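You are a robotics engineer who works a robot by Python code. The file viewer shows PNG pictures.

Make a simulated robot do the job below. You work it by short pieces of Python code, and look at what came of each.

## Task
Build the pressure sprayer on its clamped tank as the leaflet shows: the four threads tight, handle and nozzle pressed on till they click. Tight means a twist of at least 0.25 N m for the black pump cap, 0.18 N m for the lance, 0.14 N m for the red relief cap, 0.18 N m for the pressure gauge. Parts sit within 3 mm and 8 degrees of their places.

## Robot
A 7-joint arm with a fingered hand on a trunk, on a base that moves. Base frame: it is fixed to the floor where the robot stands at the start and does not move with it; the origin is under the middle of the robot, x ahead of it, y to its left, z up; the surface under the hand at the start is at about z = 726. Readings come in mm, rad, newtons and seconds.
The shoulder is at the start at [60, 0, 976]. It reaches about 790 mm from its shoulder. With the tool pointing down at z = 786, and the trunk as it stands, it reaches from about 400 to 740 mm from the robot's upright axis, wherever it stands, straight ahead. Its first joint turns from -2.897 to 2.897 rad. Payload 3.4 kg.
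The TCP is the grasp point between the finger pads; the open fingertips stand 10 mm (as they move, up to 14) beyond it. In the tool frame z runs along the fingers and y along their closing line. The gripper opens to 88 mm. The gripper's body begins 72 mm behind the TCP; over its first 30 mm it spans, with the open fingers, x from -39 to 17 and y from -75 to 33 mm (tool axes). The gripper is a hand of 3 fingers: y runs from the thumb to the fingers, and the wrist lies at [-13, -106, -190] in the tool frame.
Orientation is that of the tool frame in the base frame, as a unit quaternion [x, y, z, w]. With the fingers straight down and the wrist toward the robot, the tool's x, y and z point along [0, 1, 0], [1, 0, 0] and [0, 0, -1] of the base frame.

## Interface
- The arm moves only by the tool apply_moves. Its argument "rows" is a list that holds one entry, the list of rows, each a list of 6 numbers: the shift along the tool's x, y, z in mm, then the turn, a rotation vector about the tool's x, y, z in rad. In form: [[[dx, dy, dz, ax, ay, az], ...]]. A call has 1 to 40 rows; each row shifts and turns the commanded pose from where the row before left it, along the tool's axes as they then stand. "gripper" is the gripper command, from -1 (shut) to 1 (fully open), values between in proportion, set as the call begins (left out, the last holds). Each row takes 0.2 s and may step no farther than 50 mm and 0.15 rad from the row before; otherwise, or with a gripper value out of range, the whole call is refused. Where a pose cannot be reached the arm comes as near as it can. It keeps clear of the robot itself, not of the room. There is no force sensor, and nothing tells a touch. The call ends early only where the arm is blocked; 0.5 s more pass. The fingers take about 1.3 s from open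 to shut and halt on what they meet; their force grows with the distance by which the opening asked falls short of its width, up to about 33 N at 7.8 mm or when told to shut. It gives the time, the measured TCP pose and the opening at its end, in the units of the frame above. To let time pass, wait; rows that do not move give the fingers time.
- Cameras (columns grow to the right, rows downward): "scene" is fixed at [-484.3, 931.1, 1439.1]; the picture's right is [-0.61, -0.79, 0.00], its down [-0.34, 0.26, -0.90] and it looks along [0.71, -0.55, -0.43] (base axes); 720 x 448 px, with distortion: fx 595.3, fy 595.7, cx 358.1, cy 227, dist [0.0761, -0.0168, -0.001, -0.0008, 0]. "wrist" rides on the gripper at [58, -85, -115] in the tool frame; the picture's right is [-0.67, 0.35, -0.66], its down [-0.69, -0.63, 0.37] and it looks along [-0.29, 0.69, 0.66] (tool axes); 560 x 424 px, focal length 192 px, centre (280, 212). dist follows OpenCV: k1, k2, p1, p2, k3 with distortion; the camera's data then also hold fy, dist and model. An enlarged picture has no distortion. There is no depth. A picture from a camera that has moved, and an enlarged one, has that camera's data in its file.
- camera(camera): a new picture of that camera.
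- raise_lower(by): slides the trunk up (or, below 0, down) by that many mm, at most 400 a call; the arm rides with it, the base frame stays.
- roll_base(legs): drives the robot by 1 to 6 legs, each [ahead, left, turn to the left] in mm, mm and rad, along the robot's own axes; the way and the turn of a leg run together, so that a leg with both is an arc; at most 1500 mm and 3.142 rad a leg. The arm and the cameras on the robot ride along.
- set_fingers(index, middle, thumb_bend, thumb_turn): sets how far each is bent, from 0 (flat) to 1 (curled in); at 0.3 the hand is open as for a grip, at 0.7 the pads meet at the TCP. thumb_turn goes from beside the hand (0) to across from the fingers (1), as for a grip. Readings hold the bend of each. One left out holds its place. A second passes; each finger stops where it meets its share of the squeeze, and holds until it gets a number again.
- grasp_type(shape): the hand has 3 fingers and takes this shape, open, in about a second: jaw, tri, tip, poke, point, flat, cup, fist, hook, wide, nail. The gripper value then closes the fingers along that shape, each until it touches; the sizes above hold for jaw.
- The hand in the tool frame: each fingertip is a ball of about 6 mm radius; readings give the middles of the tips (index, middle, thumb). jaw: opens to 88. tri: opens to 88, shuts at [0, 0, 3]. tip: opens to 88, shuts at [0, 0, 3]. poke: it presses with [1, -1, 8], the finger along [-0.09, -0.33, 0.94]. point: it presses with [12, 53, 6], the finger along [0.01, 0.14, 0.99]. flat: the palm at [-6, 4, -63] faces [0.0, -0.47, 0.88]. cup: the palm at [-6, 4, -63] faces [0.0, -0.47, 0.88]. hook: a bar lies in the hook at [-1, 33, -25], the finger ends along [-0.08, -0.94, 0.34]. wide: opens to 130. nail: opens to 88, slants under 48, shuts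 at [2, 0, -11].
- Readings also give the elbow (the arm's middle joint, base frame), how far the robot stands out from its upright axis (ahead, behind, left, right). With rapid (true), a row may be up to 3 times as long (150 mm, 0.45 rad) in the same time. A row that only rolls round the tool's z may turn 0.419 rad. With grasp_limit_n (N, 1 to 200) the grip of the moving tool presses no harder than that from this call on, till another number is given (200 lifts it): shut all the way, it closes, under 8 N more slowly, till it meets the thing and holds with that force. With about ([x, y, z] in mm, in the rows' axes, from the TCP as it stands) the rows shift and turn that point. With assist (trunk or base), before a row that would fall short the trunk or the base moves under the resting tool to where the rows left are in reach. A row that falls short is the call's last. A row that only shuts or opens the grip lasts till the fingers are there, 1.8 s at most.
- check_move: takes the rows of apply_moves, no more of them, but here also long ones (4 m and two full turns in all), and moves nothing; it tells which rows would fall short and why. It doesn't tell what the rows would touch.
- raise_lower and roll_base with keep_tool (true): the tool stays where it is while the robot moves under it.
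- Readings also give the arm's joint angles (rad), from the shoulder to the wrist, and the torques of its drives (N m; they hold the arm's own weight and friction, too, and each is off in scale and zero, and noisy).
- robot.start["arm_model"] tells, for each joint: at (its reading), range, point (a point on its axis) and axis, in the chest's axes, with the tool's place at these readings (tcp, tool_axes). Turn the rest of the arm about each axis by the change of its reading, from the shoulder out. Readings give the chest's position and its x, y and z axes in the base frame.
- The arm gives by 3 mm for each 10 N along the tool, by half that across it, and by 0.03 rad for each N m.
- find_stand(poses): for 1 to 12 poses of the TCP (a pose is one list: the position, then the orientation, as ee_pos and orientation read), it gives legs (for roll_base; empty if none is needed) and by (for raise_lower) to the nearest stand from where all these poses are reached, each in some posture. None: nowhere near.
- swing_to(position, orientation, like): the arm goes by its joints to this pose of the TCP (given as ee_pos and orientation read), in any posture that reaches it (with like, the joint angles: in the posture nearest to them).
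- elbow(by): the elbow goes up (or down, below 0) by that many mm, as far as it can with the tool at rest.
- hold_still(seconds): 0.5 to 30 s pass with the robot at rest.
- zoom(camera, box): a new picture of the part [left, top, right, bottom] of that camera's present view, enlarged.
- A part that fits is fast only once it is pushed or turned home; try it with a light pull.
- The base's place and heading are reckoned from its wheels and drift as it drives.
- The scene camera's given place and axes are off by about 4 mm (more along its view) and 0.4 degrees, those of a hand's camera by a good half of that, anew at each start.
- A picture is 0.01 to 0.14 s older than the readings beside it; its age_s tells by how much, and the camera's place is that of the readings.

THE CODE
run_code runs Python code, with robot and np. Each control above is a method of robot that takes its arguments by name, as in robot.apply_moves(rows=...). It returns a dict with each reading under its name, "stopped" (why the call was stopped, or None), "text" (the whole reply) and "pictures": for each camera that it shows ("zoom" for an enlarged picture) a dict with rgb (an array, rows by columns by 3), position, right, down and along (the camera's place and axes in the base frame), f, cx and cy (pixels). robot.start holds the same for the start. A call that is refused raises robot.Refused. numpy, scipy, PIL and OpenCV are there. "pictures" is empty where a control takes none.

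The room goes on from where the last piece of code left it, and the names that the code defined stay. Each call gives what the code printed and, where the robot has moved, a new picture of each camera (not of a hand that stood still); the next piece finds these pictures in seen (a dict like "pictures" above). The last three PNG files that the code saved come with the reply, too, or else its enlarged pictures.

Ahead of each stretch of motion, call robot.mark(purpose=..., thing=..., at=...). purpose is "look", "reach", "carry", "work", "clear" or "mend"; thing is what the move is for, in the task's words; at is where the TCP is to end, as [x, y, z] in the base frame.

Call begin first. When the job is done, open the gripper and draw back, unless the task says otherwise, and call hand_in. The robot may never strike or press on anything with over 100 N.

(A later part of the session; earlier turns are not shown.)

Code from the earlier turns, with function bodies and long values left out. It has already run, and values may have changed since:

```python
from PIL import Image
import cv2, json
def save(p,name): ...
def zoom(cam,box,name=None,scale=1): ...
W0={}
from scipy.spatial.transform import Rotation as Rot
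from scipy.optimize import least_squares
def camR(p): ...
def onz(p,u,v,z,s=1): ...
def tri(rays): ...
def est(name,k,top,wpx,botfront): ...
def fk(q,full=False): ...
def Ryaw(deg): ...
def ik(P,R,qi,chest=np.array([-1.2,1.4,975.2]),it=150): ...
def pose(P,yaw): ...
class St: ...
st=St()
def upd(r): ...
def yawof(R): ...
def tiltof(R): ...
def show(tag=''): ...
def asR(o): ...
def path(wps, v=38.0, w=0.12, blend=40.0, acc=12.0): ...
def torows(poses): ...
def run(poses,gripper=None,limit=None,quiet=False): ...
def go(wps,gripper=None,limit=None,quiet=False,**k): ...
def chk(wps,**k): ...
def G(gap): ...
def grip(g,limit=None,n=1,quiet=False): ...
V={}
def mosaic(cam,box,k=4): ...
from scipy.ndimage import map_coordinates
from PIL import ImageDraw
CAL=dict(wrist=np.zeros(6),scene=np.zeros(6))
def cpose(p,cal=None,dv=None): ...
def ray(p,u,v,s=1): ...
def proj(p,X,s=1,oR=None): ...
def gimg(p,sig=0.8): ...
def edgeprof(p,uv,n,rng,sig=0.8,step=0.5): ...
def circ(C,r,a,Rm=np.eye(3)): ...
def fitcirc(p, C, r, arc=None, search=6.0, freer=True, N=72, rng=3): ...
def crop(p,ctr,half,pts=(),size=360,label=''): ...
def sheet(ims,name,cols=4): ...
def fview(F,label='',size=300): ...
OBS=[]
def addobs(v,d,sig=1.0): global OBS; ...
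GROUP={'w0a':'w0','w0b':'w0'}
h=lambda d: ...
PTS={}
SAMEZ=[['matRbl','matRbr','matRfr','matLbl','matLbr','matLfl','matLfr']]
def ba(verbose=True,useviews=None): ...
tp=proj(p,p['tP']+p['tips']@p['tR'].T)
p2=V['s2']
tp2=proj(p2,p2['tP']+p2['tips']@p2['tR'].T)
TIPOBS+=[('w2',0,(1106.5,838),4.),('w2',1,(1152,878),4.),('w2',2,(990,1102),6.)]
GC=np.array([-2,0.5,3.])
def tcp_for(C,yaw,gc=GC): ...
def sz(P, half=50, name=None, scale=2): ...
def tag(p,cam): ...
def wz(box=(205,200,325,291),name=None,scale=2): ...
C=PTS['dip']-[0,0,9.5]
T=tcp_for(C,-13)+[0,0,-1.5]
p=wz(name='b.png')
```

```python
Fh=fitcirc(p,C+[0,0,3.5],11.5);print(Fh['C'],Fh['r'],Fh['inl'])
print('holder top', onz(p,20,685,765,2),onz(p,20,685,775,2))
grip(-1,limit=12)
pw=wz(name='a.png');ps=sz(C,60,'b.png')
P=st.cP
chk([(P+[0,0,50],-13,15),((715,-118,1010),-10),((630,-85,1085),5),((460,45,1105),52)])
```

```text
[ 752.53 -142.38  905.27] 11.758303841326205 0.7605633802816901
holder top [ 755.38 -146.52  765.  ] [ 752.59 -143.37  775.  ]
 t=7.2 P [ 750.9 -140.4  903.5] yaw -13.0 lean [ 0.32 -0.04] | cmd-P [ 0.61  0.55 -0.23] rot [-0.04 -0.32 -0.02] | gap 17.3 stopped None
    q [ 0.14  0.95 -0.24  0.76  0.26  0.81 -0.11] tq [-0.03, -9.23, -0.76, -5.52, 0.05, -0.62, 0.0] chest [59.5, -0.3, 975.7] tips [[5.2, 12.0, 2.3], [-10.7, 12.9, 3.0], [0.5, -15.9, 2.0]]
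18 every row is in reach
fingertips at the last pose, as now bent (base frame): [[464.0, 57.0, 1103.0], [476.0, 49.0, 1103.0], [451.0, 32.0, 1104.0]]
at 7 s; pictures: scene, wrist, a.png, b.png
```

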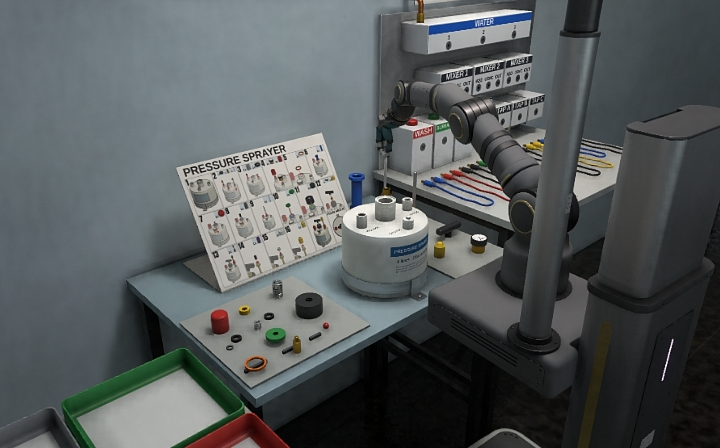

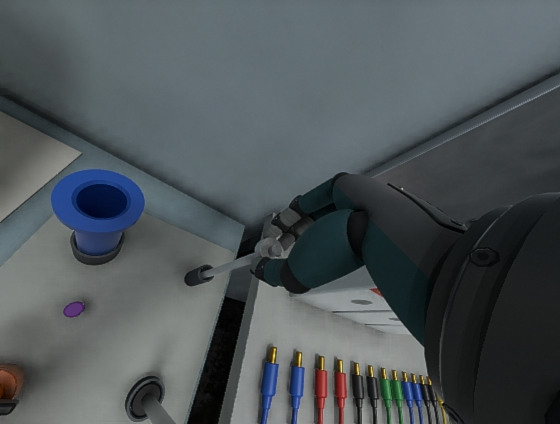

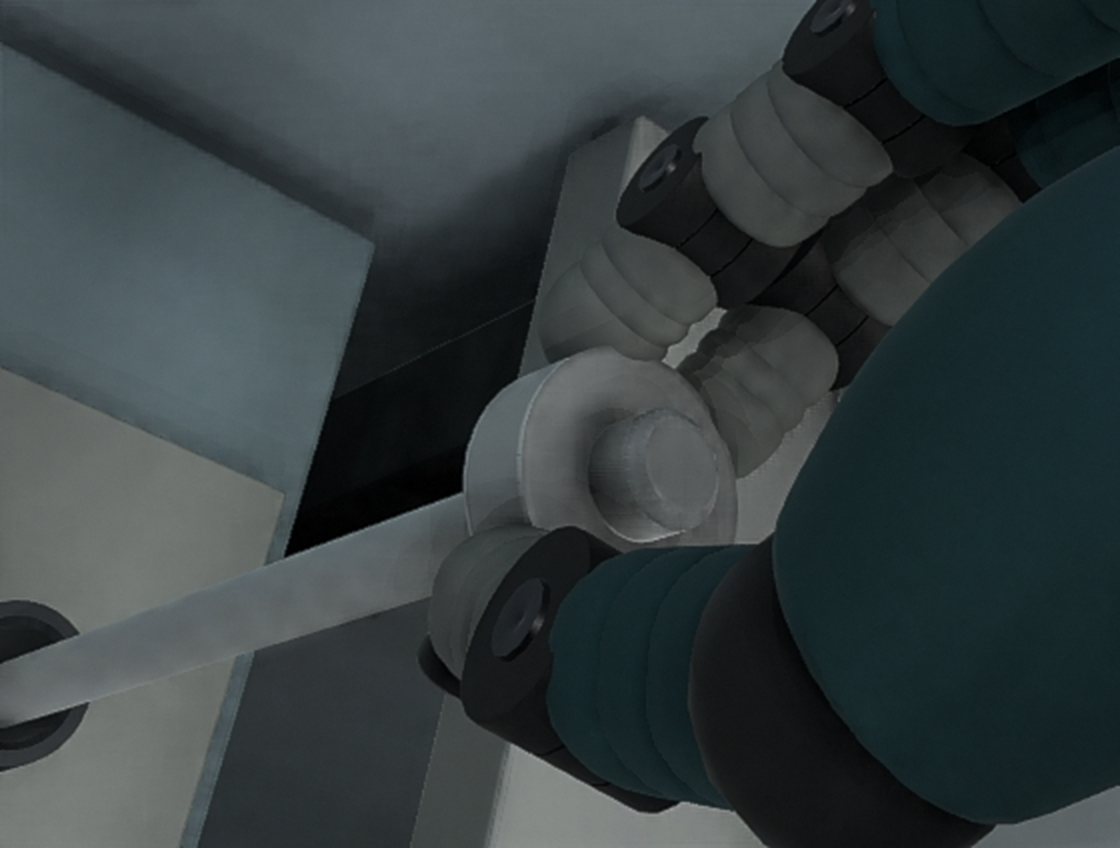

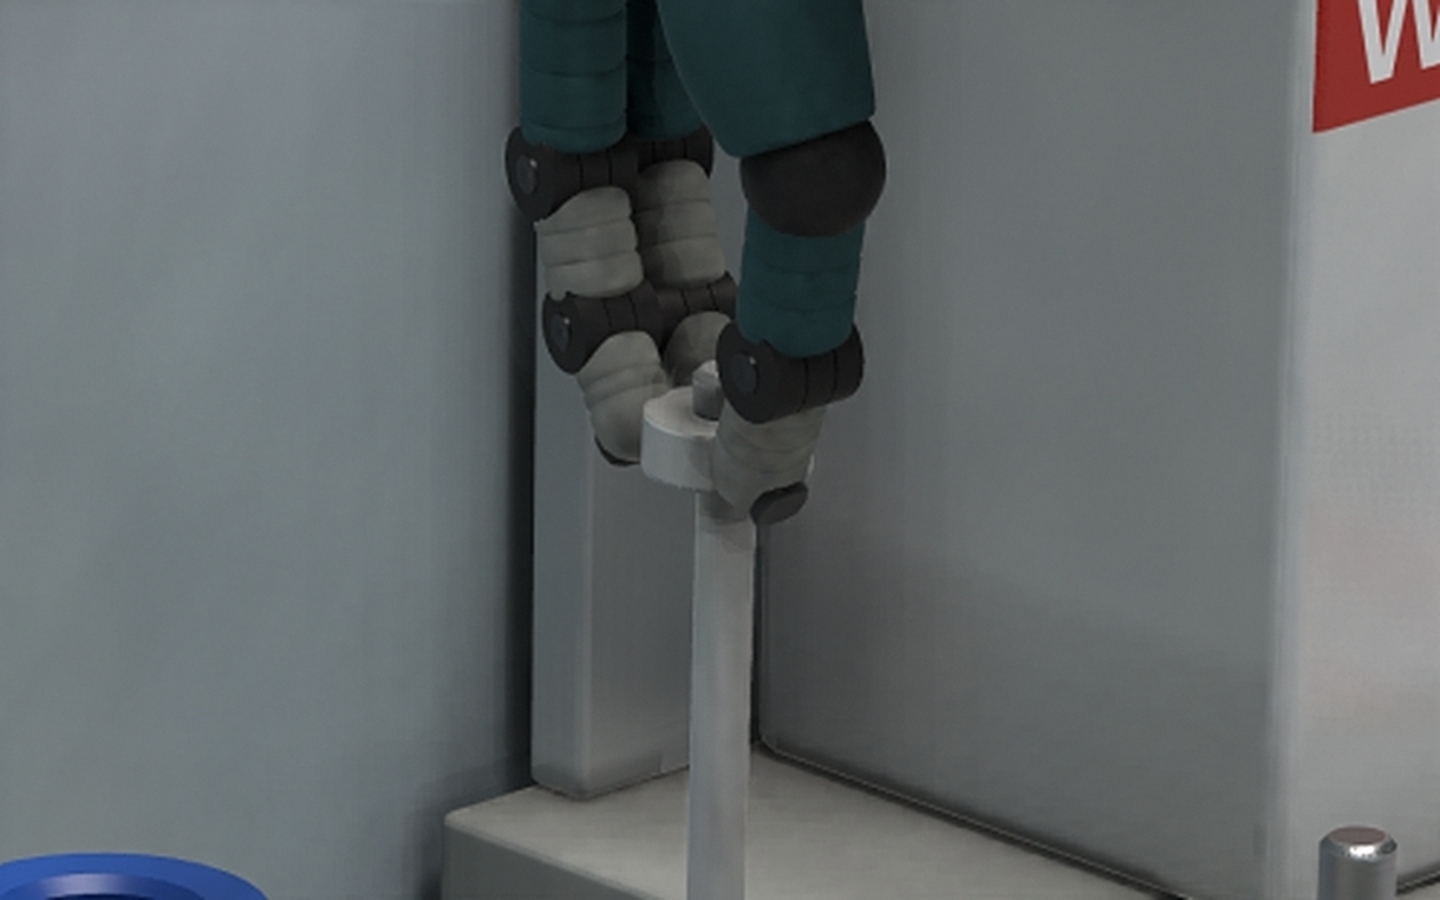

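```python
robot.mark(purpose='carry',thing='dip tube',at=[448,50,910])
go([(P+[0,0,56],-13,15),((715,-118,1010),-10),((630,-85,1090),5),((449,49,1108),55)],blend=[6,40,60])
V['w4']=mosaic('wrist',[0,10,300,418]);V['s4']=mosaic('scene',[340,60,456,270],6)
Image.fromarray(V['w4']['rgb']).save('a.png');Image.fromarray(V['s4']['rgb']).save('b.png')
```

```text
t=12.6 P [ 449.5   47.1 1107.9] yaw 54.8 lean [0.07 0.22] | cmd-P [-0.5  1.9  0.1] rot [ 0.22 -0.07  0.17] | gap 15.5 stopped None
    q [ 0.12 -0.21 -0.04  1.7   0.57  1.38 -1.15] tq [0.22, -2.19, -0.2, -5.42, 0.31, -0.21, 0.02] chest [59.5, 1.0, 974.0] tips [[5.2, 12.0, 2.3], [-10.7, 12.9, 3.0], [0.7, -16.3, 2.2]]
at 13 s; pictures: scene, wrist, a.png, b.png
```

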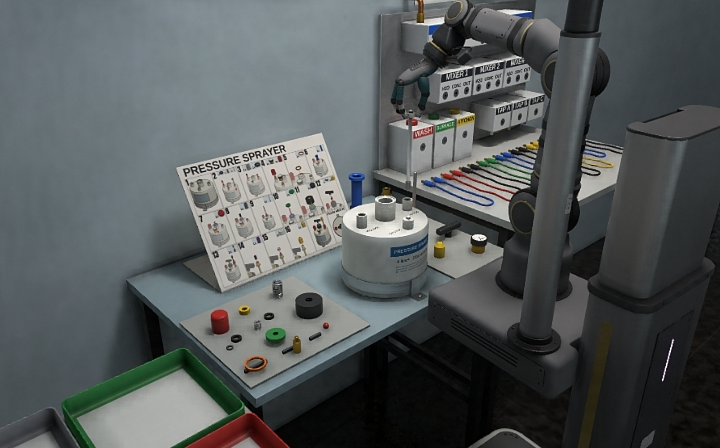

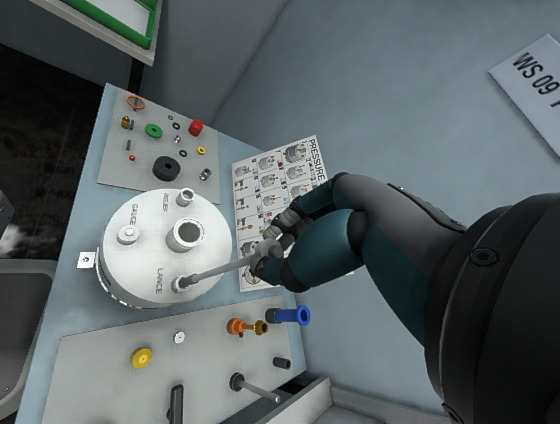

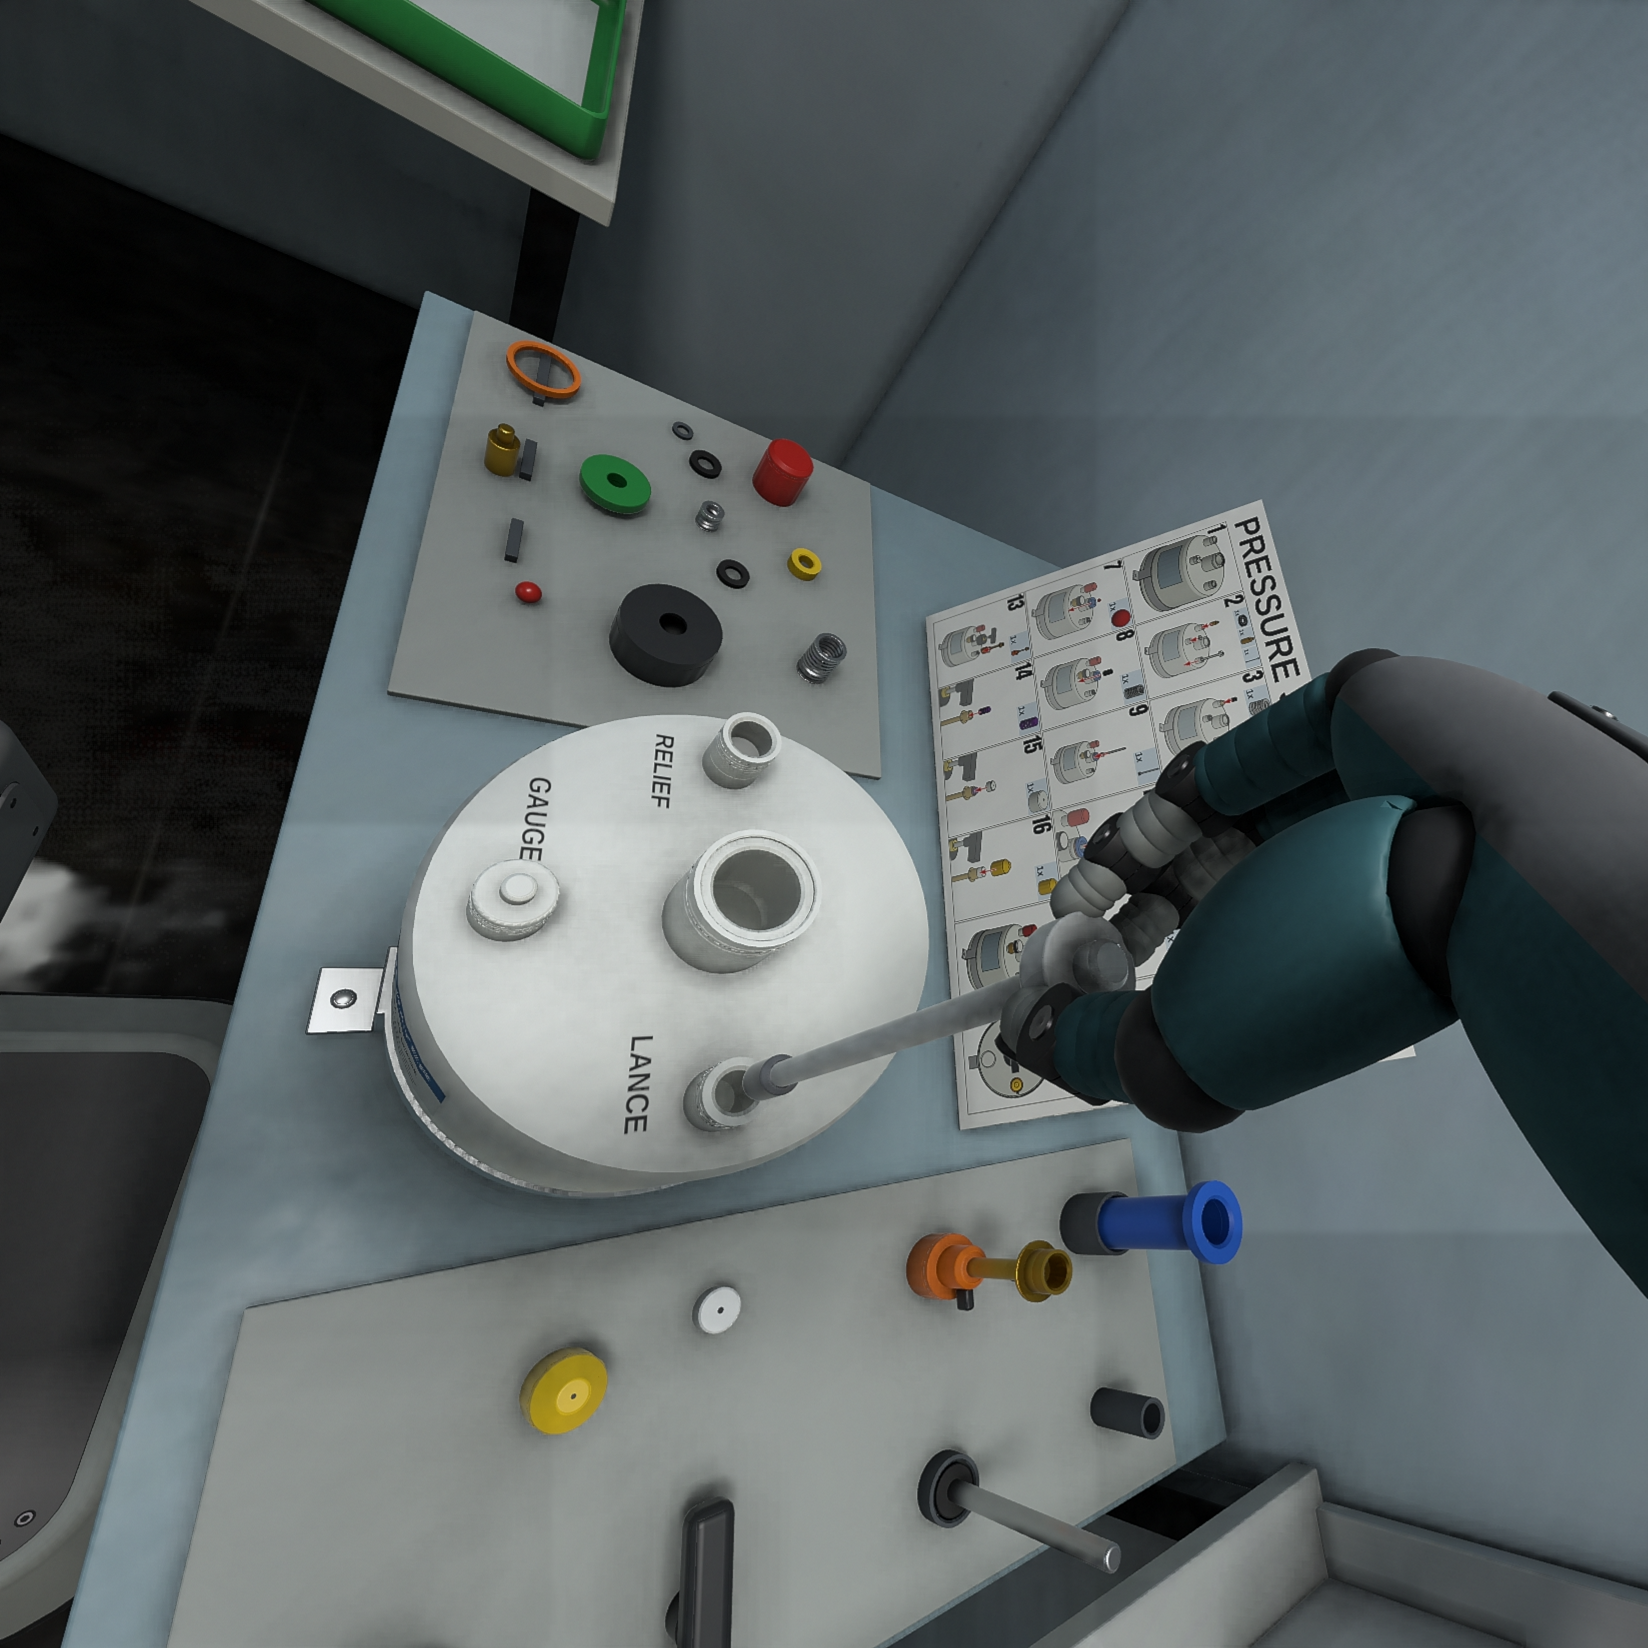

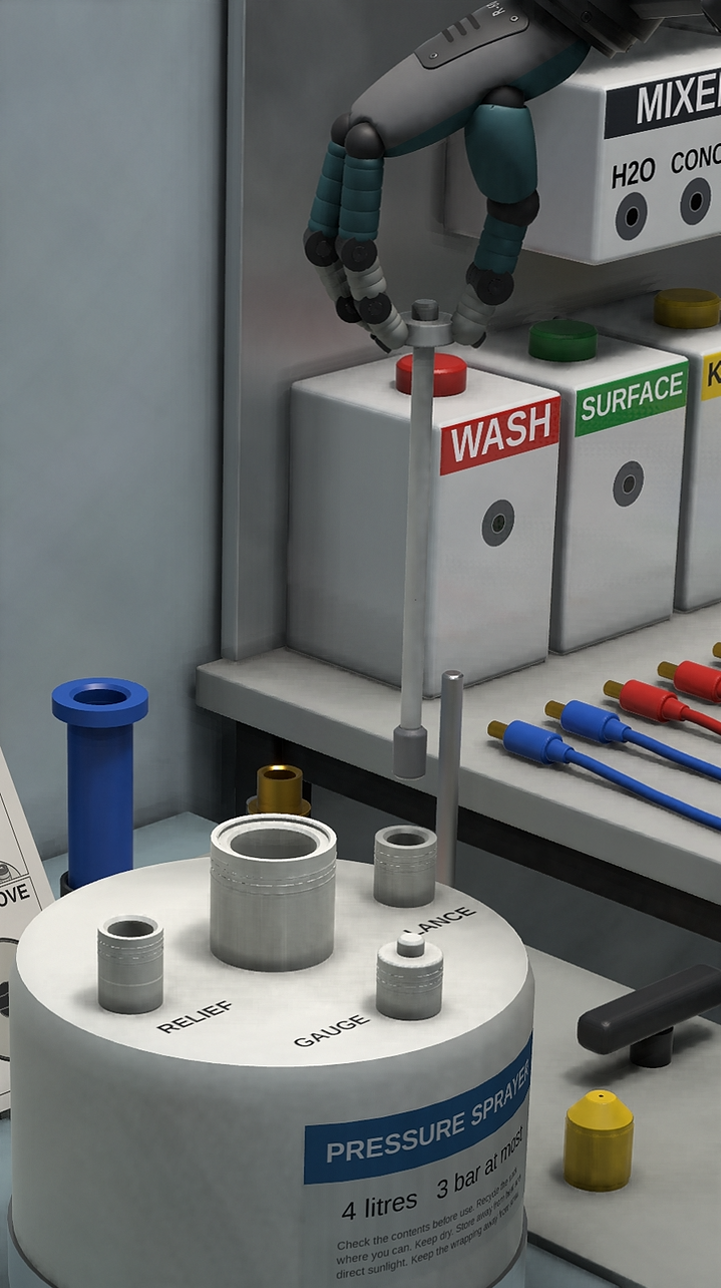

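```python
addobs('w4',dict(blue=(1217,1222),lance=(1054,1271.5),rod=(1113,1557),white=(720.5,1310),nozzle=(573.5,1396),matRbl=(1130,1138),matRbr=(1177,1465),matRfl=(247,1307),tabbr=(1227,1438),leafbr=(960,1129),
  Ppump=(757,888.5),Prelief=(753,738),Pgauge=(518,886),matLfr=(388,691),matLbr=(880,777),matLbl=(870,484),matLfl=(474,311),ring=(544,368),poppet=(506,430),green=(617,480),washB=(706,463),washA=(733.5,572.5),grey=(683,430),yellow=(805,562),red=(790,459),cap=(673,623),ball=(528.5,592),springS=(713,511),springL=(831,645),bolt=(343.5,998)),1.0)
addobs('sL',dict(matLfr=(1204,365),matLbr=(736,68),matLbl=(56,349),matLfl=(485,738),ring=(513,592),poppet=(759,436),green=(632,416),washB=(396,439),washA=(592,306),grey=(357,495),yellow=(444,266),red=(294,292),cap=(833,212),ball=(936.5,370),springS=(523,346),springL=(641,108)),0.8)
addobs('s2',dict(Ppump=(303,627),Prelief=(160,717),Pgauge=(439,729),Plance=(435,629),bolt=(509,1208),matRfl=(724,1103)),0.8)
OBS=[o for o in OBS if not(o[0]=='s2' and o[1]=='matRfl')]
SAMEZ=[['matRbl','matRbr','matRfl','matLbl','matLbr','matLfl','matLfr']]
ba()
RAD=dict(blue=(20,None),lance=(10,None),Ppump=(24,None),Prelief=(12,None),ring=(20.5,None),green=(20.5,None),washA=(10.8,None),washB=(10.8,None),yellow=(11.6,None),cap=(28.8,None))
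Fs=[]
for n,(r_,arc) in RAD.items():
    for v in [o[0] for o in OBS if o[1]==n]:
        F=fitcirc(V[v],PTS[n],r_,arc,search=1.2);F['n']=n;F['v']=v;Fs.append(F)
sheet([fview(F,F['n']+' '+F['v'],260) for F in Fs],'a.png',6)
```

```text
wrist [ 3.24 -0.73  2.71] [ 0.03 -0.04 -0.11] sd [0.56 0.58 0.94] [0.1 0.1 0.1]
scene [ 8.22  0.41 -7.51] [0.22 0.03 0.18] sd [3.4  2.37 3.66] [0.08 0.11 0.1 ]
  view s2 [0.04 0.01 0.08] [ 0.  0. -0.]
  view w0 [-0.18 -0.73 -0.17] [ 0.01  0.01 -0.02]
  view w1 [-0.23  0.26 -0.1 ] [0.01 0.03 0.02]
  view w2 [-0.05 -0.34 -0.01] [-0.02 -0.06 -0.01]
  view w4 [0.36 0.19 0.14] [-0.04  0.02  0.01]
   Pgauge [372.95 114.39 909.23] sd [0.93 0.82 1.06]  res w4:0.4 s2:0.4
   Ppump [444.53 118.29 926.8 ] sd [1.   0.79 1.03]  res w4:1.8 s2:1.2
   Prelief [440.67 190.3  911.44] sd [1.08 0.91 1.06]  res w4:0.9 s2:0.5
   ball [354.97 351.65 734.97] sd [1.42 1.39 1.36]  res w4:0.6 sL:0.2
   blue [744.67 -32.1  861.48] sd [0.92 0.68 0.94]  res w0a:0.6 w1:0.7 w2:1.1 s2:0.1 w4:1.3
   bolt [328.78 111.3  726.39] sd [1.04 0.97 1.35]  res w4:0.6 s2:0.5
   cap [427.51 344.36 759.36] sd [1.41 1.3  1.32]  res w4:0.5 sL:0.2
   dip [ 752.18 -142.68  910.61] sd [0.88 0.77 0.92]  res w0a:0.6 w1:0.5 w2:0.8 s2:0.4
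   gauge [ 395.67 -157.95  765.98] sd [0.75 0.7  1.25]  res w0b:0.2 w1:0.2 s2:0.3
   green [384.29 453.24 744.26] sd [1.61 1.59 1.37]  res w4:0.5 sL:0.2
   grey [417.76 537.25 731.43] sd [1.79 1.75 1.43]  res w4:0.2 sL:0.1
   lance [625.83 -40.21 857.78] sd [0.89 0.6  1.  ]  res w0a:0.9 w1:0.4 s2:0.2 w4:2.6
   leafb [838.15  47.2  726.05] sd [1.73 1.15 2.23]  res w0a:0.4 w1:0.3 w2:0.5
   leafbr [649.26  36.64 725.19] sd [1.65 0.95 2.84]  res w0a:0.6 w1:0.7 w4:0.4
   matLbl [564.05 578.48 727.35] sd [2.05 1.72 1.32]  res w4:1.3 sL:0.6
   matLbr [583.06 288.03 727.38] sd [1.47 1.11 1.32]  res w4:0.4 sL:0.2
   matLfl [291.31 560.27 727.42] sd [1.8  1.93 1.32]  res w4:1.5 sL:0.8
   matLfr [309.92 270.92 727.34] sd [1.28 1.31 1.32]  res w4:1.0 sL:0.9
   matRbl [801.43  20.14 727.37] sd [1.36 0.9  1.32]  res w0a:0.3 w1:0.4 w4:0.8
   matRbr [ 814.76 -190.33  727.38] sd [1.15 0.99 1.32]  res w0a:0.3 w1:1.0 w2:0.7 w4:1.1
   nozzle [437.67 -58.79 765.97] sd [0.79 0.63 1.2 ]  res w0b:0.1 w1:0.2 s2:0.7 w4:0.3
   ntab [ 874.86 -198.14  801.01] sd [1.42 1.15 1.23]  res w0a:0.2 w1:1.9 w2:1.8 s2:0.2
   poppet [325.84 440.12 763.34] sd [1.56 1.62 1.34]  res w4:0.1 sL:0.0
   purple [685.92 -52.81 751.24] sd [0.92 0.71 1.36]  res w0a:0.1 w1:0.7 w2:0.5
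   red [486.82 521.56 767.23] sd [1.88 1.67 1.41]  res w4:3.2 sL:0.6
   ring [332.87 526.69 739.54] sd [1.74 1.81 1.4 ]  res w4:0.2 sL:0.1
   rod [ 633.32 -150.06  877.01] sd [0.86 0.66 1.02]  res w0a:0.1 w1:0.8 s2:1.1 w4:0.7
   springL [525.34 363.84 763.67] sd [1.57 1.29 1.33]  res w4:1.6 sL:0.5
   springS [443.04 460.96 743.61] sd [1.65 1.55 1.38]  res w4:0.2 sL:0.1
   tabbr [ 874.16 -191.54  721.97] sd [1.91 1.18 2.26]  res w0a:0.2 w1:0.4 w2:0.4 w4:0.1
   washA [463.93 422.62 733.06] sd [1.59 1.45 1.38]  res w4:0.0 sL:0.0
   washB [435.73 513.7  732.85] sd [1.75 1.68 1.42]  res w4:0.1 sL:0.0
   white [501.1  -40.86 739.93] sd [0.91 0.65 2.23]  res w0b:0.1 w1:0.2 w4:0.1
   yellow [512.27 454.31 737.66] sd [1.71 1.49 1.4 ]  res w4:0.9 sL:0.3
tips res [-0.65  0.93  0.65 -0.87  0.12  0.29  0.17 -1.07  0.27 -0.83 -0.67  1.16]
at 13 s; pictures: a.png
```

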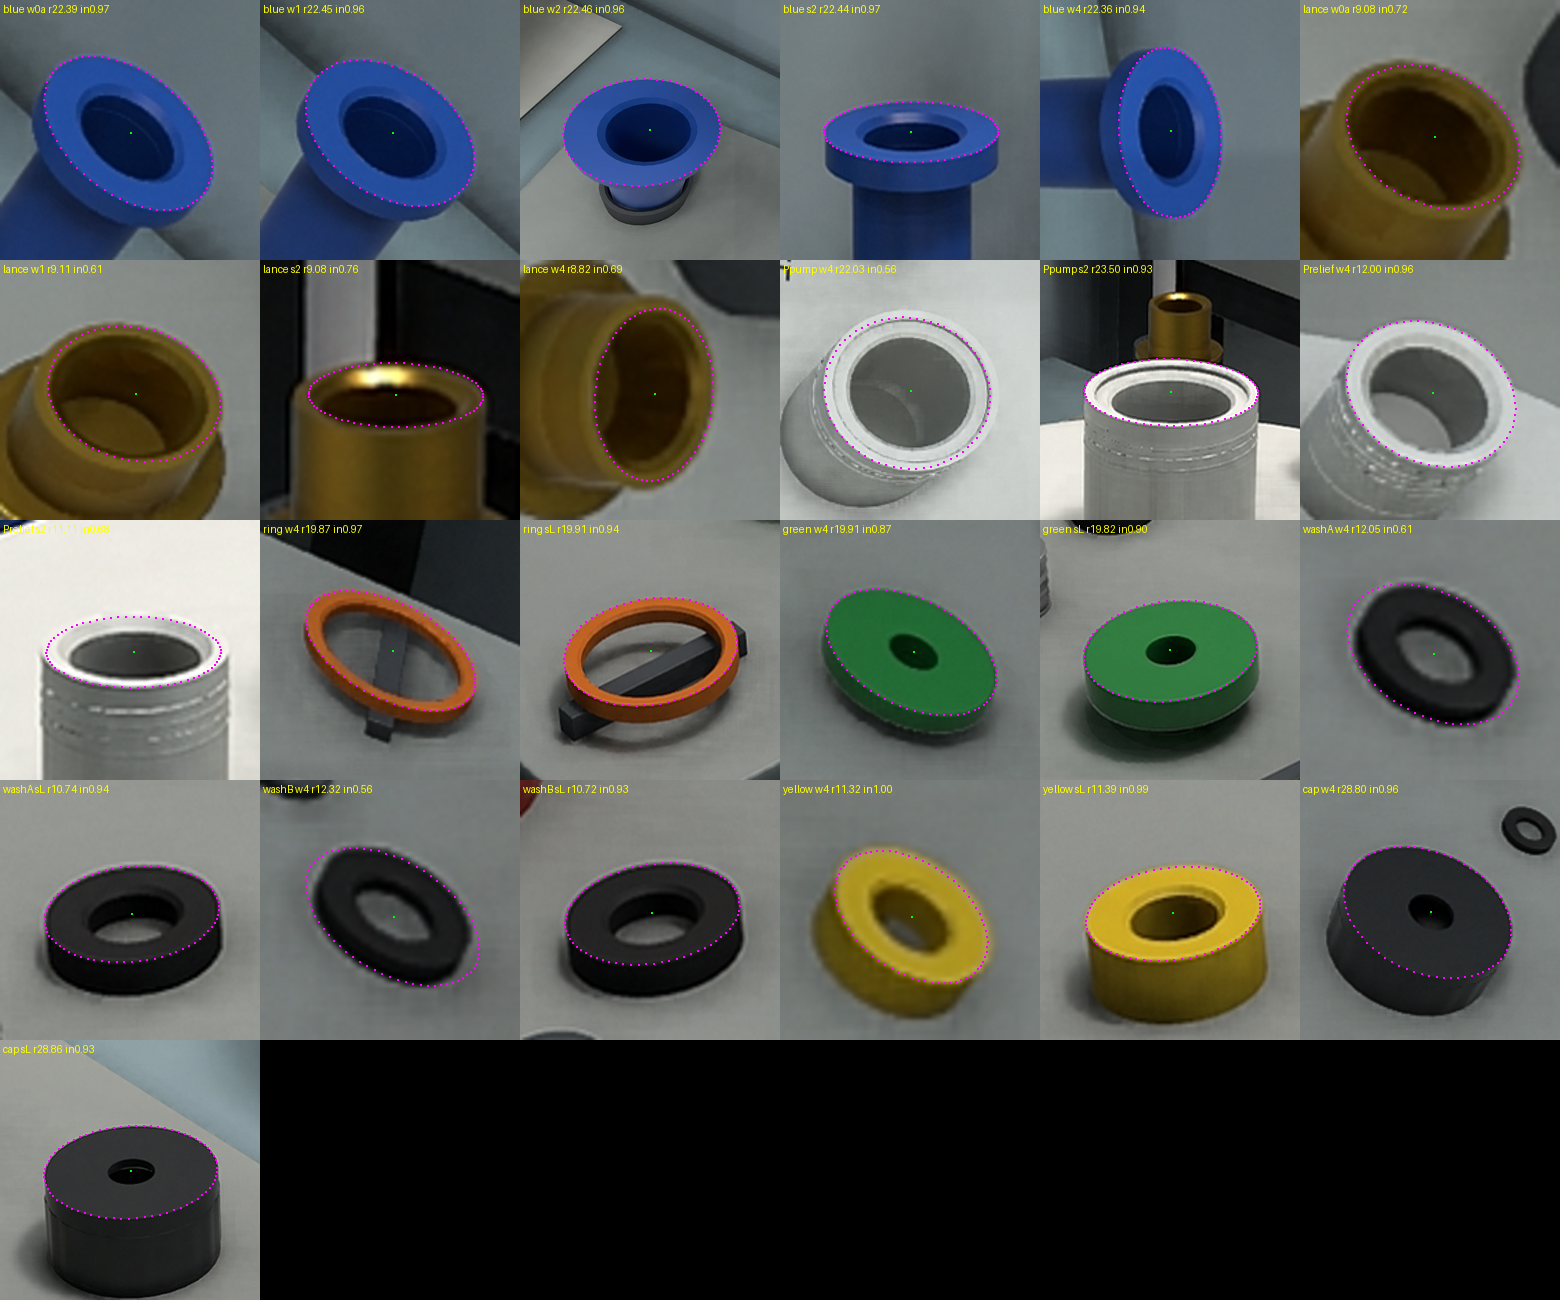

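```python
for F in Fs:
    if F['inl']>0.85 and F['n'] not in('Prelief',): addobs(F['v'],{F['n']:F['uv']},0.4)
ba(False)
def wzat(P,half=35,name=None,scale=2):
    r=robot.camera(camera='wrist')['pictures']['wrist'];uv=proj(dict(r,cam='wrist'),P);hw=half*560/424
    return wz([int(round(x)) for x in (uv[0]-hw,uv[1]-half,uv[0]+hw,uv[1]+half)],name,scale)
pw=wzat([449,46,915],25,'a.png');ps=sz([449,46,925],45,'b.png')
print(onz(V['s2'],435,629,905),onz(V['s2'],435,629,907))
```

```text
[451.67  44.4  905.  ] [448.15  47.68 907.  ]
at 13 s; pictures: a.png, b.png
```

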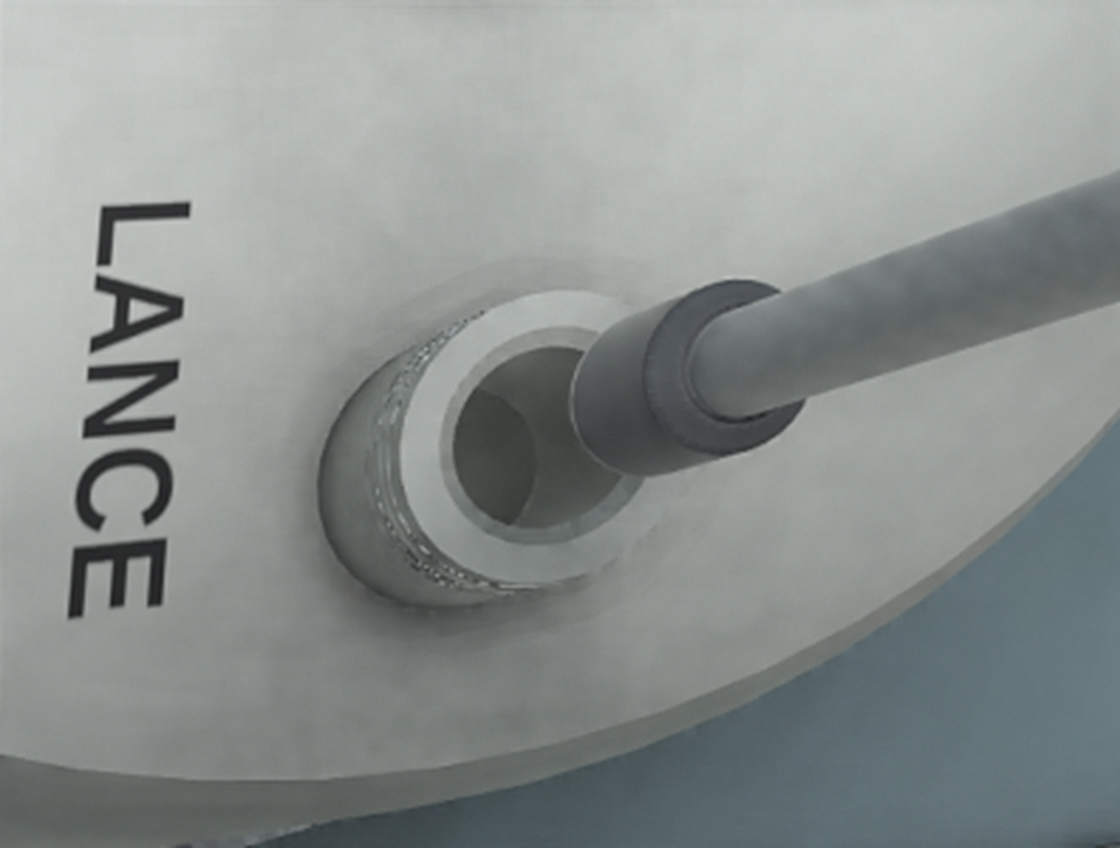

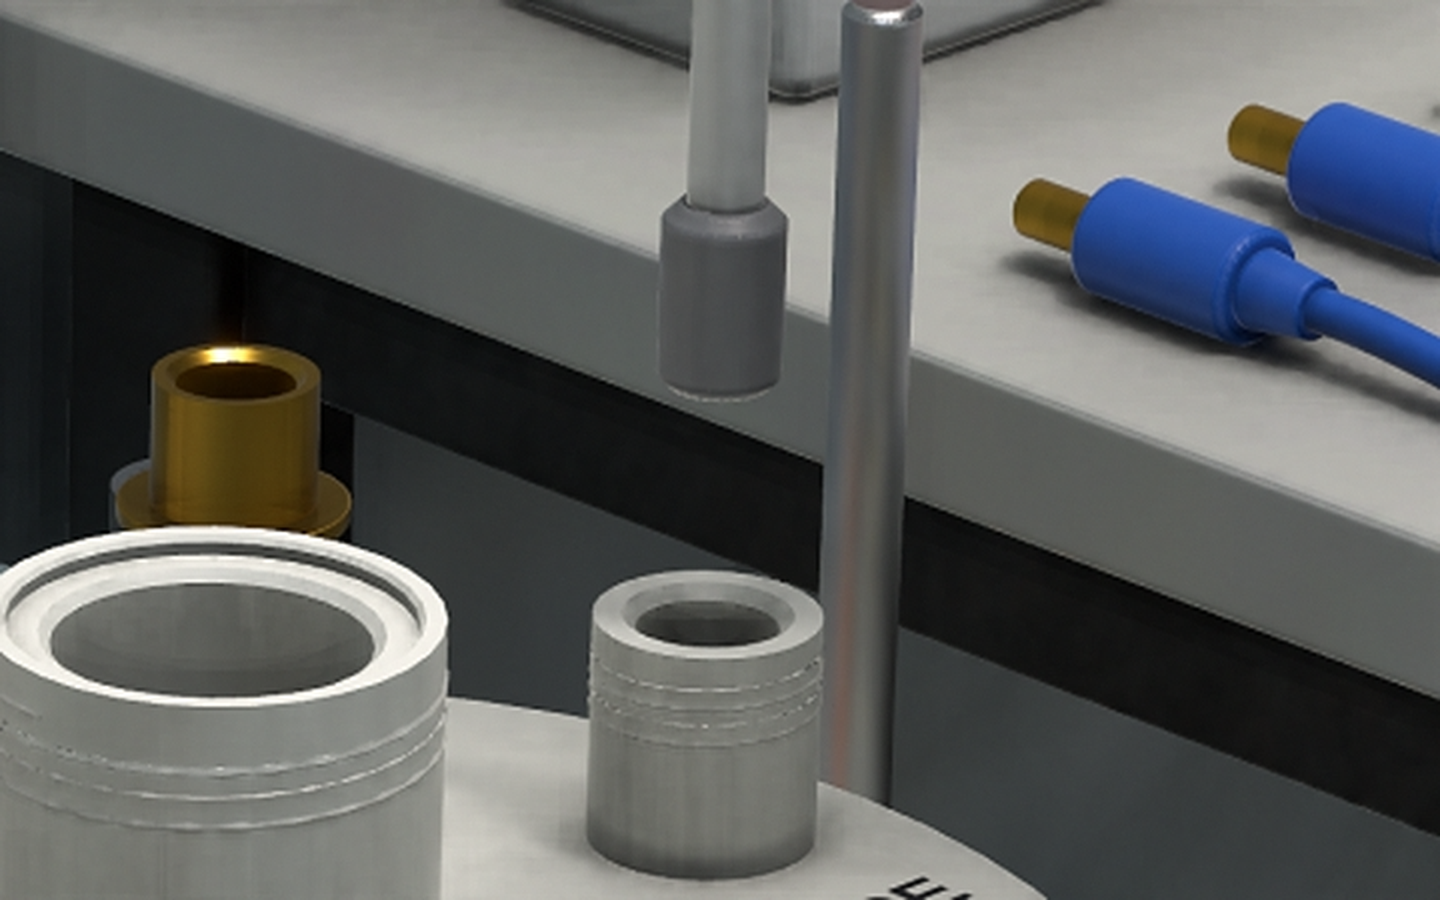

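```python
def hand_balls(p):
    t=p['tips'];B=[]
    def chain(pts,rs):
        for a,b,ra,rb in zip(pts[:-1],pts[1:],rs[:-1],rs[1:]):
            for s in np.linspace(0,1,6): B.append(np.r_[a+(b-a)*s,ra+(rb-ra)*s])
    for i,x0 in ((0,12),(1,-14)):
        k=(t[i][1]-12)/38
        chain([t[i],t[i]+[0,9-5*k,-13],t[i]+[(x0-t[i][0])*.3,15-12*k,-36],np.array([x0,24,-75.])],[6.3,8,8,9])
    k=(-t[2][1]-16)/34
    chain([t[2],t[2]+[0,-8+5*k,-18],t[2]+[0,-16+14*k,-48],np.array([0,-28,-75.])],[7.3,9.5,10.5,15])
    B=np.array(B);B[:,:3]=p['tP']+B[:,:3]@p['tR'].T;return B
def Rtilt(a): return Rot.from_rotvec([-a[1],a[0],0]).as_matrix()   # a: lean of the axis toward +x,+y (rad)
def inside(sol,L,eps=0.15):
    r=np.hypot(L[...,0],L[...,1]);z=L[...,2];m=np.zeros(r.shape,bool)
    for s in sol: m|=(r>(s[0]+eps if s[0]>0 else -1))&(r<s[1]-eps)&(z>s[2]+eps)&(z<s[3]-eps)
    return m
def samples(sol,C,Rm,o,dens,spec=None):
    # solids: (rin,rout,z0,z1[,flags]) flags: t top, b bottom, i inner top, s sides
    lo=Rm.T@(o-C);a0=np.arctan2(lo[1],lo[0]);dxy=np.hypot(lo[0],lo[1]);P=[];T=[];sp=[]
    k=0
    for s in sol:
        fl=s[4] if len(s)>4 else 'tbis'
        for c,r,z in (('t',s[1],s[3]),('b',s[1],s[2]),('i',s[0],s[3]),('j',s[0],s[2])):
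            if c in fl and r>0:
                n=spec[k] if spec else int(np.clip(2*np.pi*r*dens,16,90));k+=1;sp.append(n);a=a0+np.arange(n)*2*np.pi/n
                P.append(np.stack([r*np.cos(a),r*np.sin(a),z+0*a],-1));T.append(np.stack([-np.sin(a),np.cos(a),0*a],-1))
        if 's' in fl:
            n=spec[k] if spec else int(np.clip((s[3]-s[2])*dens,3,50));k+=1;sp.append(n);z=s[2]+(s[3]-s[2])*(np.arange(n)+.5)/n
            for sg in (1,-1):
                a=a0+sg*np.arccos(min(1,s[1]/dxy));P.append(np.stack([s[1]*np.cos(a)+0*z,s[1]*np.sin(a)+0*z,z],-1));T.append(np.tile([0,0,1.],(n,1)))
    return np.concatenate(P),np.concatenate(T),sp,lo
def fitm(views,model,C,lean=(0,0),dims=None,free='xyz',fd=(),occ=(),rngs=(2.0,1.0,0.6,0.4),hand=True,dens=1.2,prior=None,thr=0.8):
    dims=dict(dims or {});mf=model if callable(model) else (lambda **k:model)
    x=np.r_[C,np.radians(lean),[dims[k] for k in fd]].astype(float);fi=[i for i,c in enumerate('xyzab') if c in free]+list(range(5,len(x)));x00=x.copy()
    def st_(x): d=dict(dims);d.update(zip(fd,x[5:]));return x[:3],Rtilt(x[3:5]),mf(**d),d
    oRs=[cpose(p) for p in views]
    for rg in rngs:
        c,Rm,sol,d=st_(x);data=[]
        for p,oR in zip(views,oRs):
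            o=oR[0];L,T,sp,lo=samples(sol,c,Rm,o,dens);Wp=c+L@Rm.T;D=lo-L;D/=np.linalg.norm(D,axis=1)[:,None]
            ts=np.r_[np.arange(0,12,.4),np.arange(12,150,1.5)];vis=~inside(sol,L[:,None]+D[:,None]*ts[None,:,None]).any(1)
            Dw=D@Rm.T
            for s2,c2,*l2 in occ:
                vis&=~inside(s2,(Wp[:,None]+Dw[:,None]*ts[None,:,None]-c2)@Rtilt(np.radians(l2[0] if l2 else (0,0))),-0.4).any(1)
            if hand and 'tips' in p:
                B=hand_balls(p);rel=B[None,:,:3]-Wp[:,None];tt=(rel*Dw[:,None]).sum(-1);dd=np.linalg.norm(rel-tt[...,None]*Dw[:,None],axis=-1);vis&=~((tt>-1)&(dd<B[None,:,3])).any(1)
            uv=proj(p,Wp,oR=oR);t=proj(p,Wp+0.05*T@Rm.T,oR=oR)-uv;t/=np.linalg.norm(t,axis=1)[:,None];n=np.stack([t[:,1],-t[:,0]],-1)
            H,W=p['rgb'].shape[:2];vis&=(uv[:,0]>3)&(uv[:,0]<W-4)&(uv[:,1]>3)&(uv[:,1]<H-4)
            ppm=p['f']/((c-o)@oR[1][:,2]);rp=max(1.5,rg*ppm);sig=0.8 if ppm<5 else 1.2
            tt,Dp=edgeprof(p,uv,n,np.ceil(rp),sig,0.25);Dw_=np.minimum(Dp,6)+0.15*Dp;Dw_=Dw_*np.exp(-0.35*(tt/rp)**2)[None]
            pk=np.zeros_like(Dp,bool);pk[:,1:-1]=(Dp[:,1:-1]>=Dp[:,2:])&(Dp[:,1:-1]>Dp[:,:-2]);i=(Dw_*pk).argmax(1);g=Dp[np.arange(len(i)),i]
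            ok=vis&pk[np.arange(len(i)),i]&(g>thr);data.append((p,oR,sp,ok,uv+tt[i][:,None]*n,n,ppm,vis,np.minimum(1,g/3)))
        def f(y):
            xx=x.copy();xx[fi]=y;c,Rm,sol,d=st_(xx);r=[]
            for p,oR,sp,ok,E,n,ppm,vis,w in data:
                L=samples(sol,c,Rm,oR[0],dens,sp)[0];r.append((((proj(p,c+L@Rm.T,oR=oR)-E)*n).sum(1)/ppm*w)[ok])
            if prior is not None: r.append(((xx-x00)[:5]/np.r_[prior[:3],np.radians(prior[3:5])])*0.1)
            return np.concatenate(r)
        s=least_squares(f,x[fi],loss='cauchy',f_scale=max(0.1,rg/4),x_scale=np.r_[1,1,1,.02,.02,np.ones(len(fd))][fi]);x[fi]=s.x
    c,Rm,sol,d=st_(x);out=dict(C=c.copy(),lean=np.degrees(x[3:5]),dims={k:round(float(v),2) for k,v in d.items()},sol=sol,R=Rm,ov=[],inl=[])
    for p,oR,sp,ok,E,n,ppm,vis,w in data:
        uv=proj(p,c+samples(sol,c,Rm,oR[0],dens,sp)[0]@Rm.T,oR=oR);res=abs(((uv-E)*n).sum(1))/ppm;good=ok&(res<0.2)
        out['ov'].append((p,uv[vis&~good],uv[good]));out['inl'].append(round(float(good.sum()/max(1,vis.sum())),2))
    return out
def pf(n,F): print(n,'C',F['C'],'lean',F['lean'],F['dims'],'inl',F['inl'])
def ovl(Fs,name='a.png',size=640,pad=1.25,cols=None):
    ims=[];ps=[]
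    for F in Fs:
        for o in F['ov']:
            if not any(o[0] is q for q in ps): ps.append(o[0])
    for p in ps:
        bad=np.concatenate([o[1] for F in Fs for o in F['ov'] if o[0] is p]);good=np.concatenate([o[2] for F in Fs for o in F['ov'] if o[0] is p]);al=np.r_[bad,good]
        if len(al)==0: continue
        lo,hi=al.min(0),al.max(0);ims.append(crop(p,(lo+hi)/2,(hi-lo).max()/2*pad+5,[bad,good],size))
    if name: sheet(ims,name,cols or len(ims))
    return ims
def portL(ro=12,ri=7.3,rc=8.7,h=27): return [(rc,ro,-1.4,0,'tis'),(ri,ro,-h,-1.4,'ibs')]
X,e=tri([ray(pw,541,435,2),ray(ps,707,613,2)]);print(X,e)
FL=fitm([pw,ps],portL,X,dims=dict(ro=12,ri=7.3,rc=8.7,h=27),fd=('ro','ri','rc','h'),occ=[([(0,6.5,0,200)],np.array([449,43,932.]))],rngs=(1,.6,.4));pf('port',FL)
X,e=tri([ray(pw,725,368,2),ray(ps,725,220,2)]);print(X,e)
def dipm(rf=6.5,rt=4,hf=17.5): return [(0,rf,-hf,0,'tbs'),(0,rt,3,140,'s')]
pw2=V['w4'];ps2=V['s4']
FD=fitm([pw,ps,pw2,ps2],dipm,X,dims=dict(rf=6.5,rt=4,hf=17.5),free='xyzab',fd=('rf','rt','hf'));pf('dip',FD)
ovl([FL,FD],size=400)
```

```text
[448.84  46.83 907.44] [0.3858875111267598, 0.3858875111267166]
port C [449.44  46.67 907.23] lean [0. 0.] {'ro': 11.97, 'ri': 7.45, 'rc': 8.95, 'h': 26.11} inl [0.8, 0.88]
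[448.86  46.55 950.97] [0.1383502471437188, 0.13835024714370112]
dip C [449.12  46.56 951.17] lean [ 0.69 -0.57] {'rf': 6.39, 'rt': 3.93, 'hf': 17.04} inl [0.84, 0.7, 0.76, 0.64]
at 13 s; pictures: a.png
```

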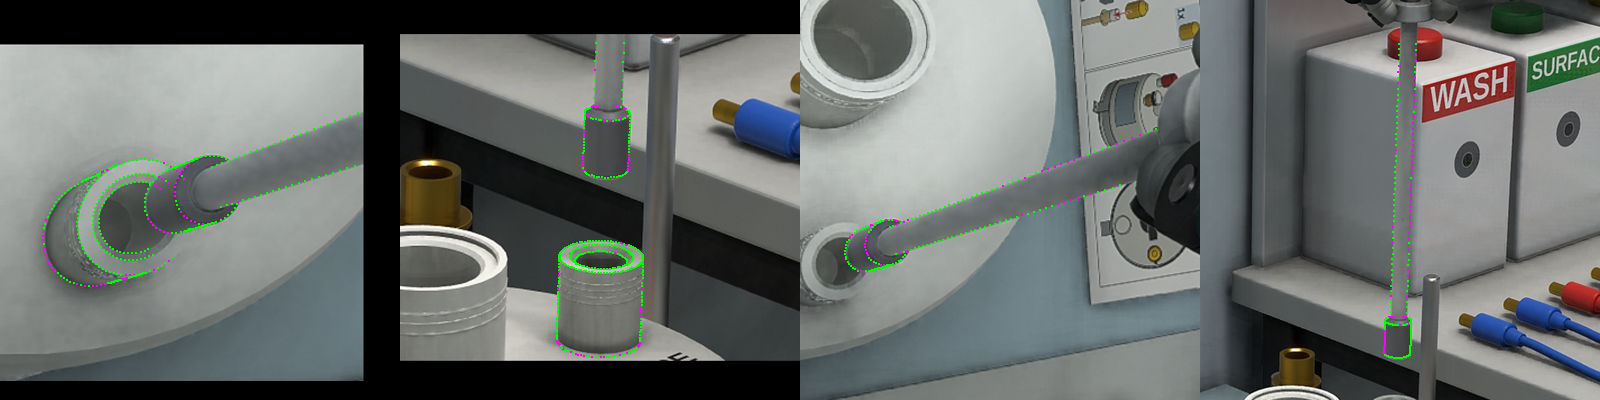

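```python
def aligned(Cpart,lean,target,dyaw=0.):
    Q=Rot.from_euler('z',dyaw,degrees=True).as_matrix()@Rtilt(np.radians(lean)).T
    return np.asarray(target,float)+Q@(st.cP-Cpart),Q@st.cR
UP=np.array([0,0,1.])
PL=FL['C'].copy();addobs('w4',{'Plance':proj(V['w4'],onz(dict(pw,dv=V['w4']['dv']),*proj(pw,PL),PL[2]))},0.5);addobs('s2',{'Plance':proj(V['s2'],PL)},0.5)
foot=FD['C']-17*FD['R'][:,2]
P1,R1=aligned(foot,FD['lean'],PL)
go([(P1+8*UP,R1,10),(P1-15*UP,R1,7),(P1-158*UP,R1,25)],blend=3)
V['w5']=mosaic('wrist',[0,10,270,418]);pw=wz(name='a.png');ps=sz(PL+10*UP,50,'b.png')
```

```text
t=16.0 P [448.3  50.2 923.8] yaw 54.9 lean [-0.63  0.68] | cmd-P [-0.87  0.47 -0.79] rot [ 0.11 -0.06  0.06] | gap 16.1 stopped None
    q [ 0.07 -0.16 -0.08  2.25  0.75  0.87 -1.56] tq [-0.25, -3.1, 0.19, -5.05, 0.27, -0.09, 0.05] chest [59.5, 1.0, 974.0] tips [[5.2, 12.0, 2.3], [-8.7, 12.7, 2.3], [-1.0, -16.0, 2.6]]
at 16 s; pictures: scene, wrist, a.png, b.png
```

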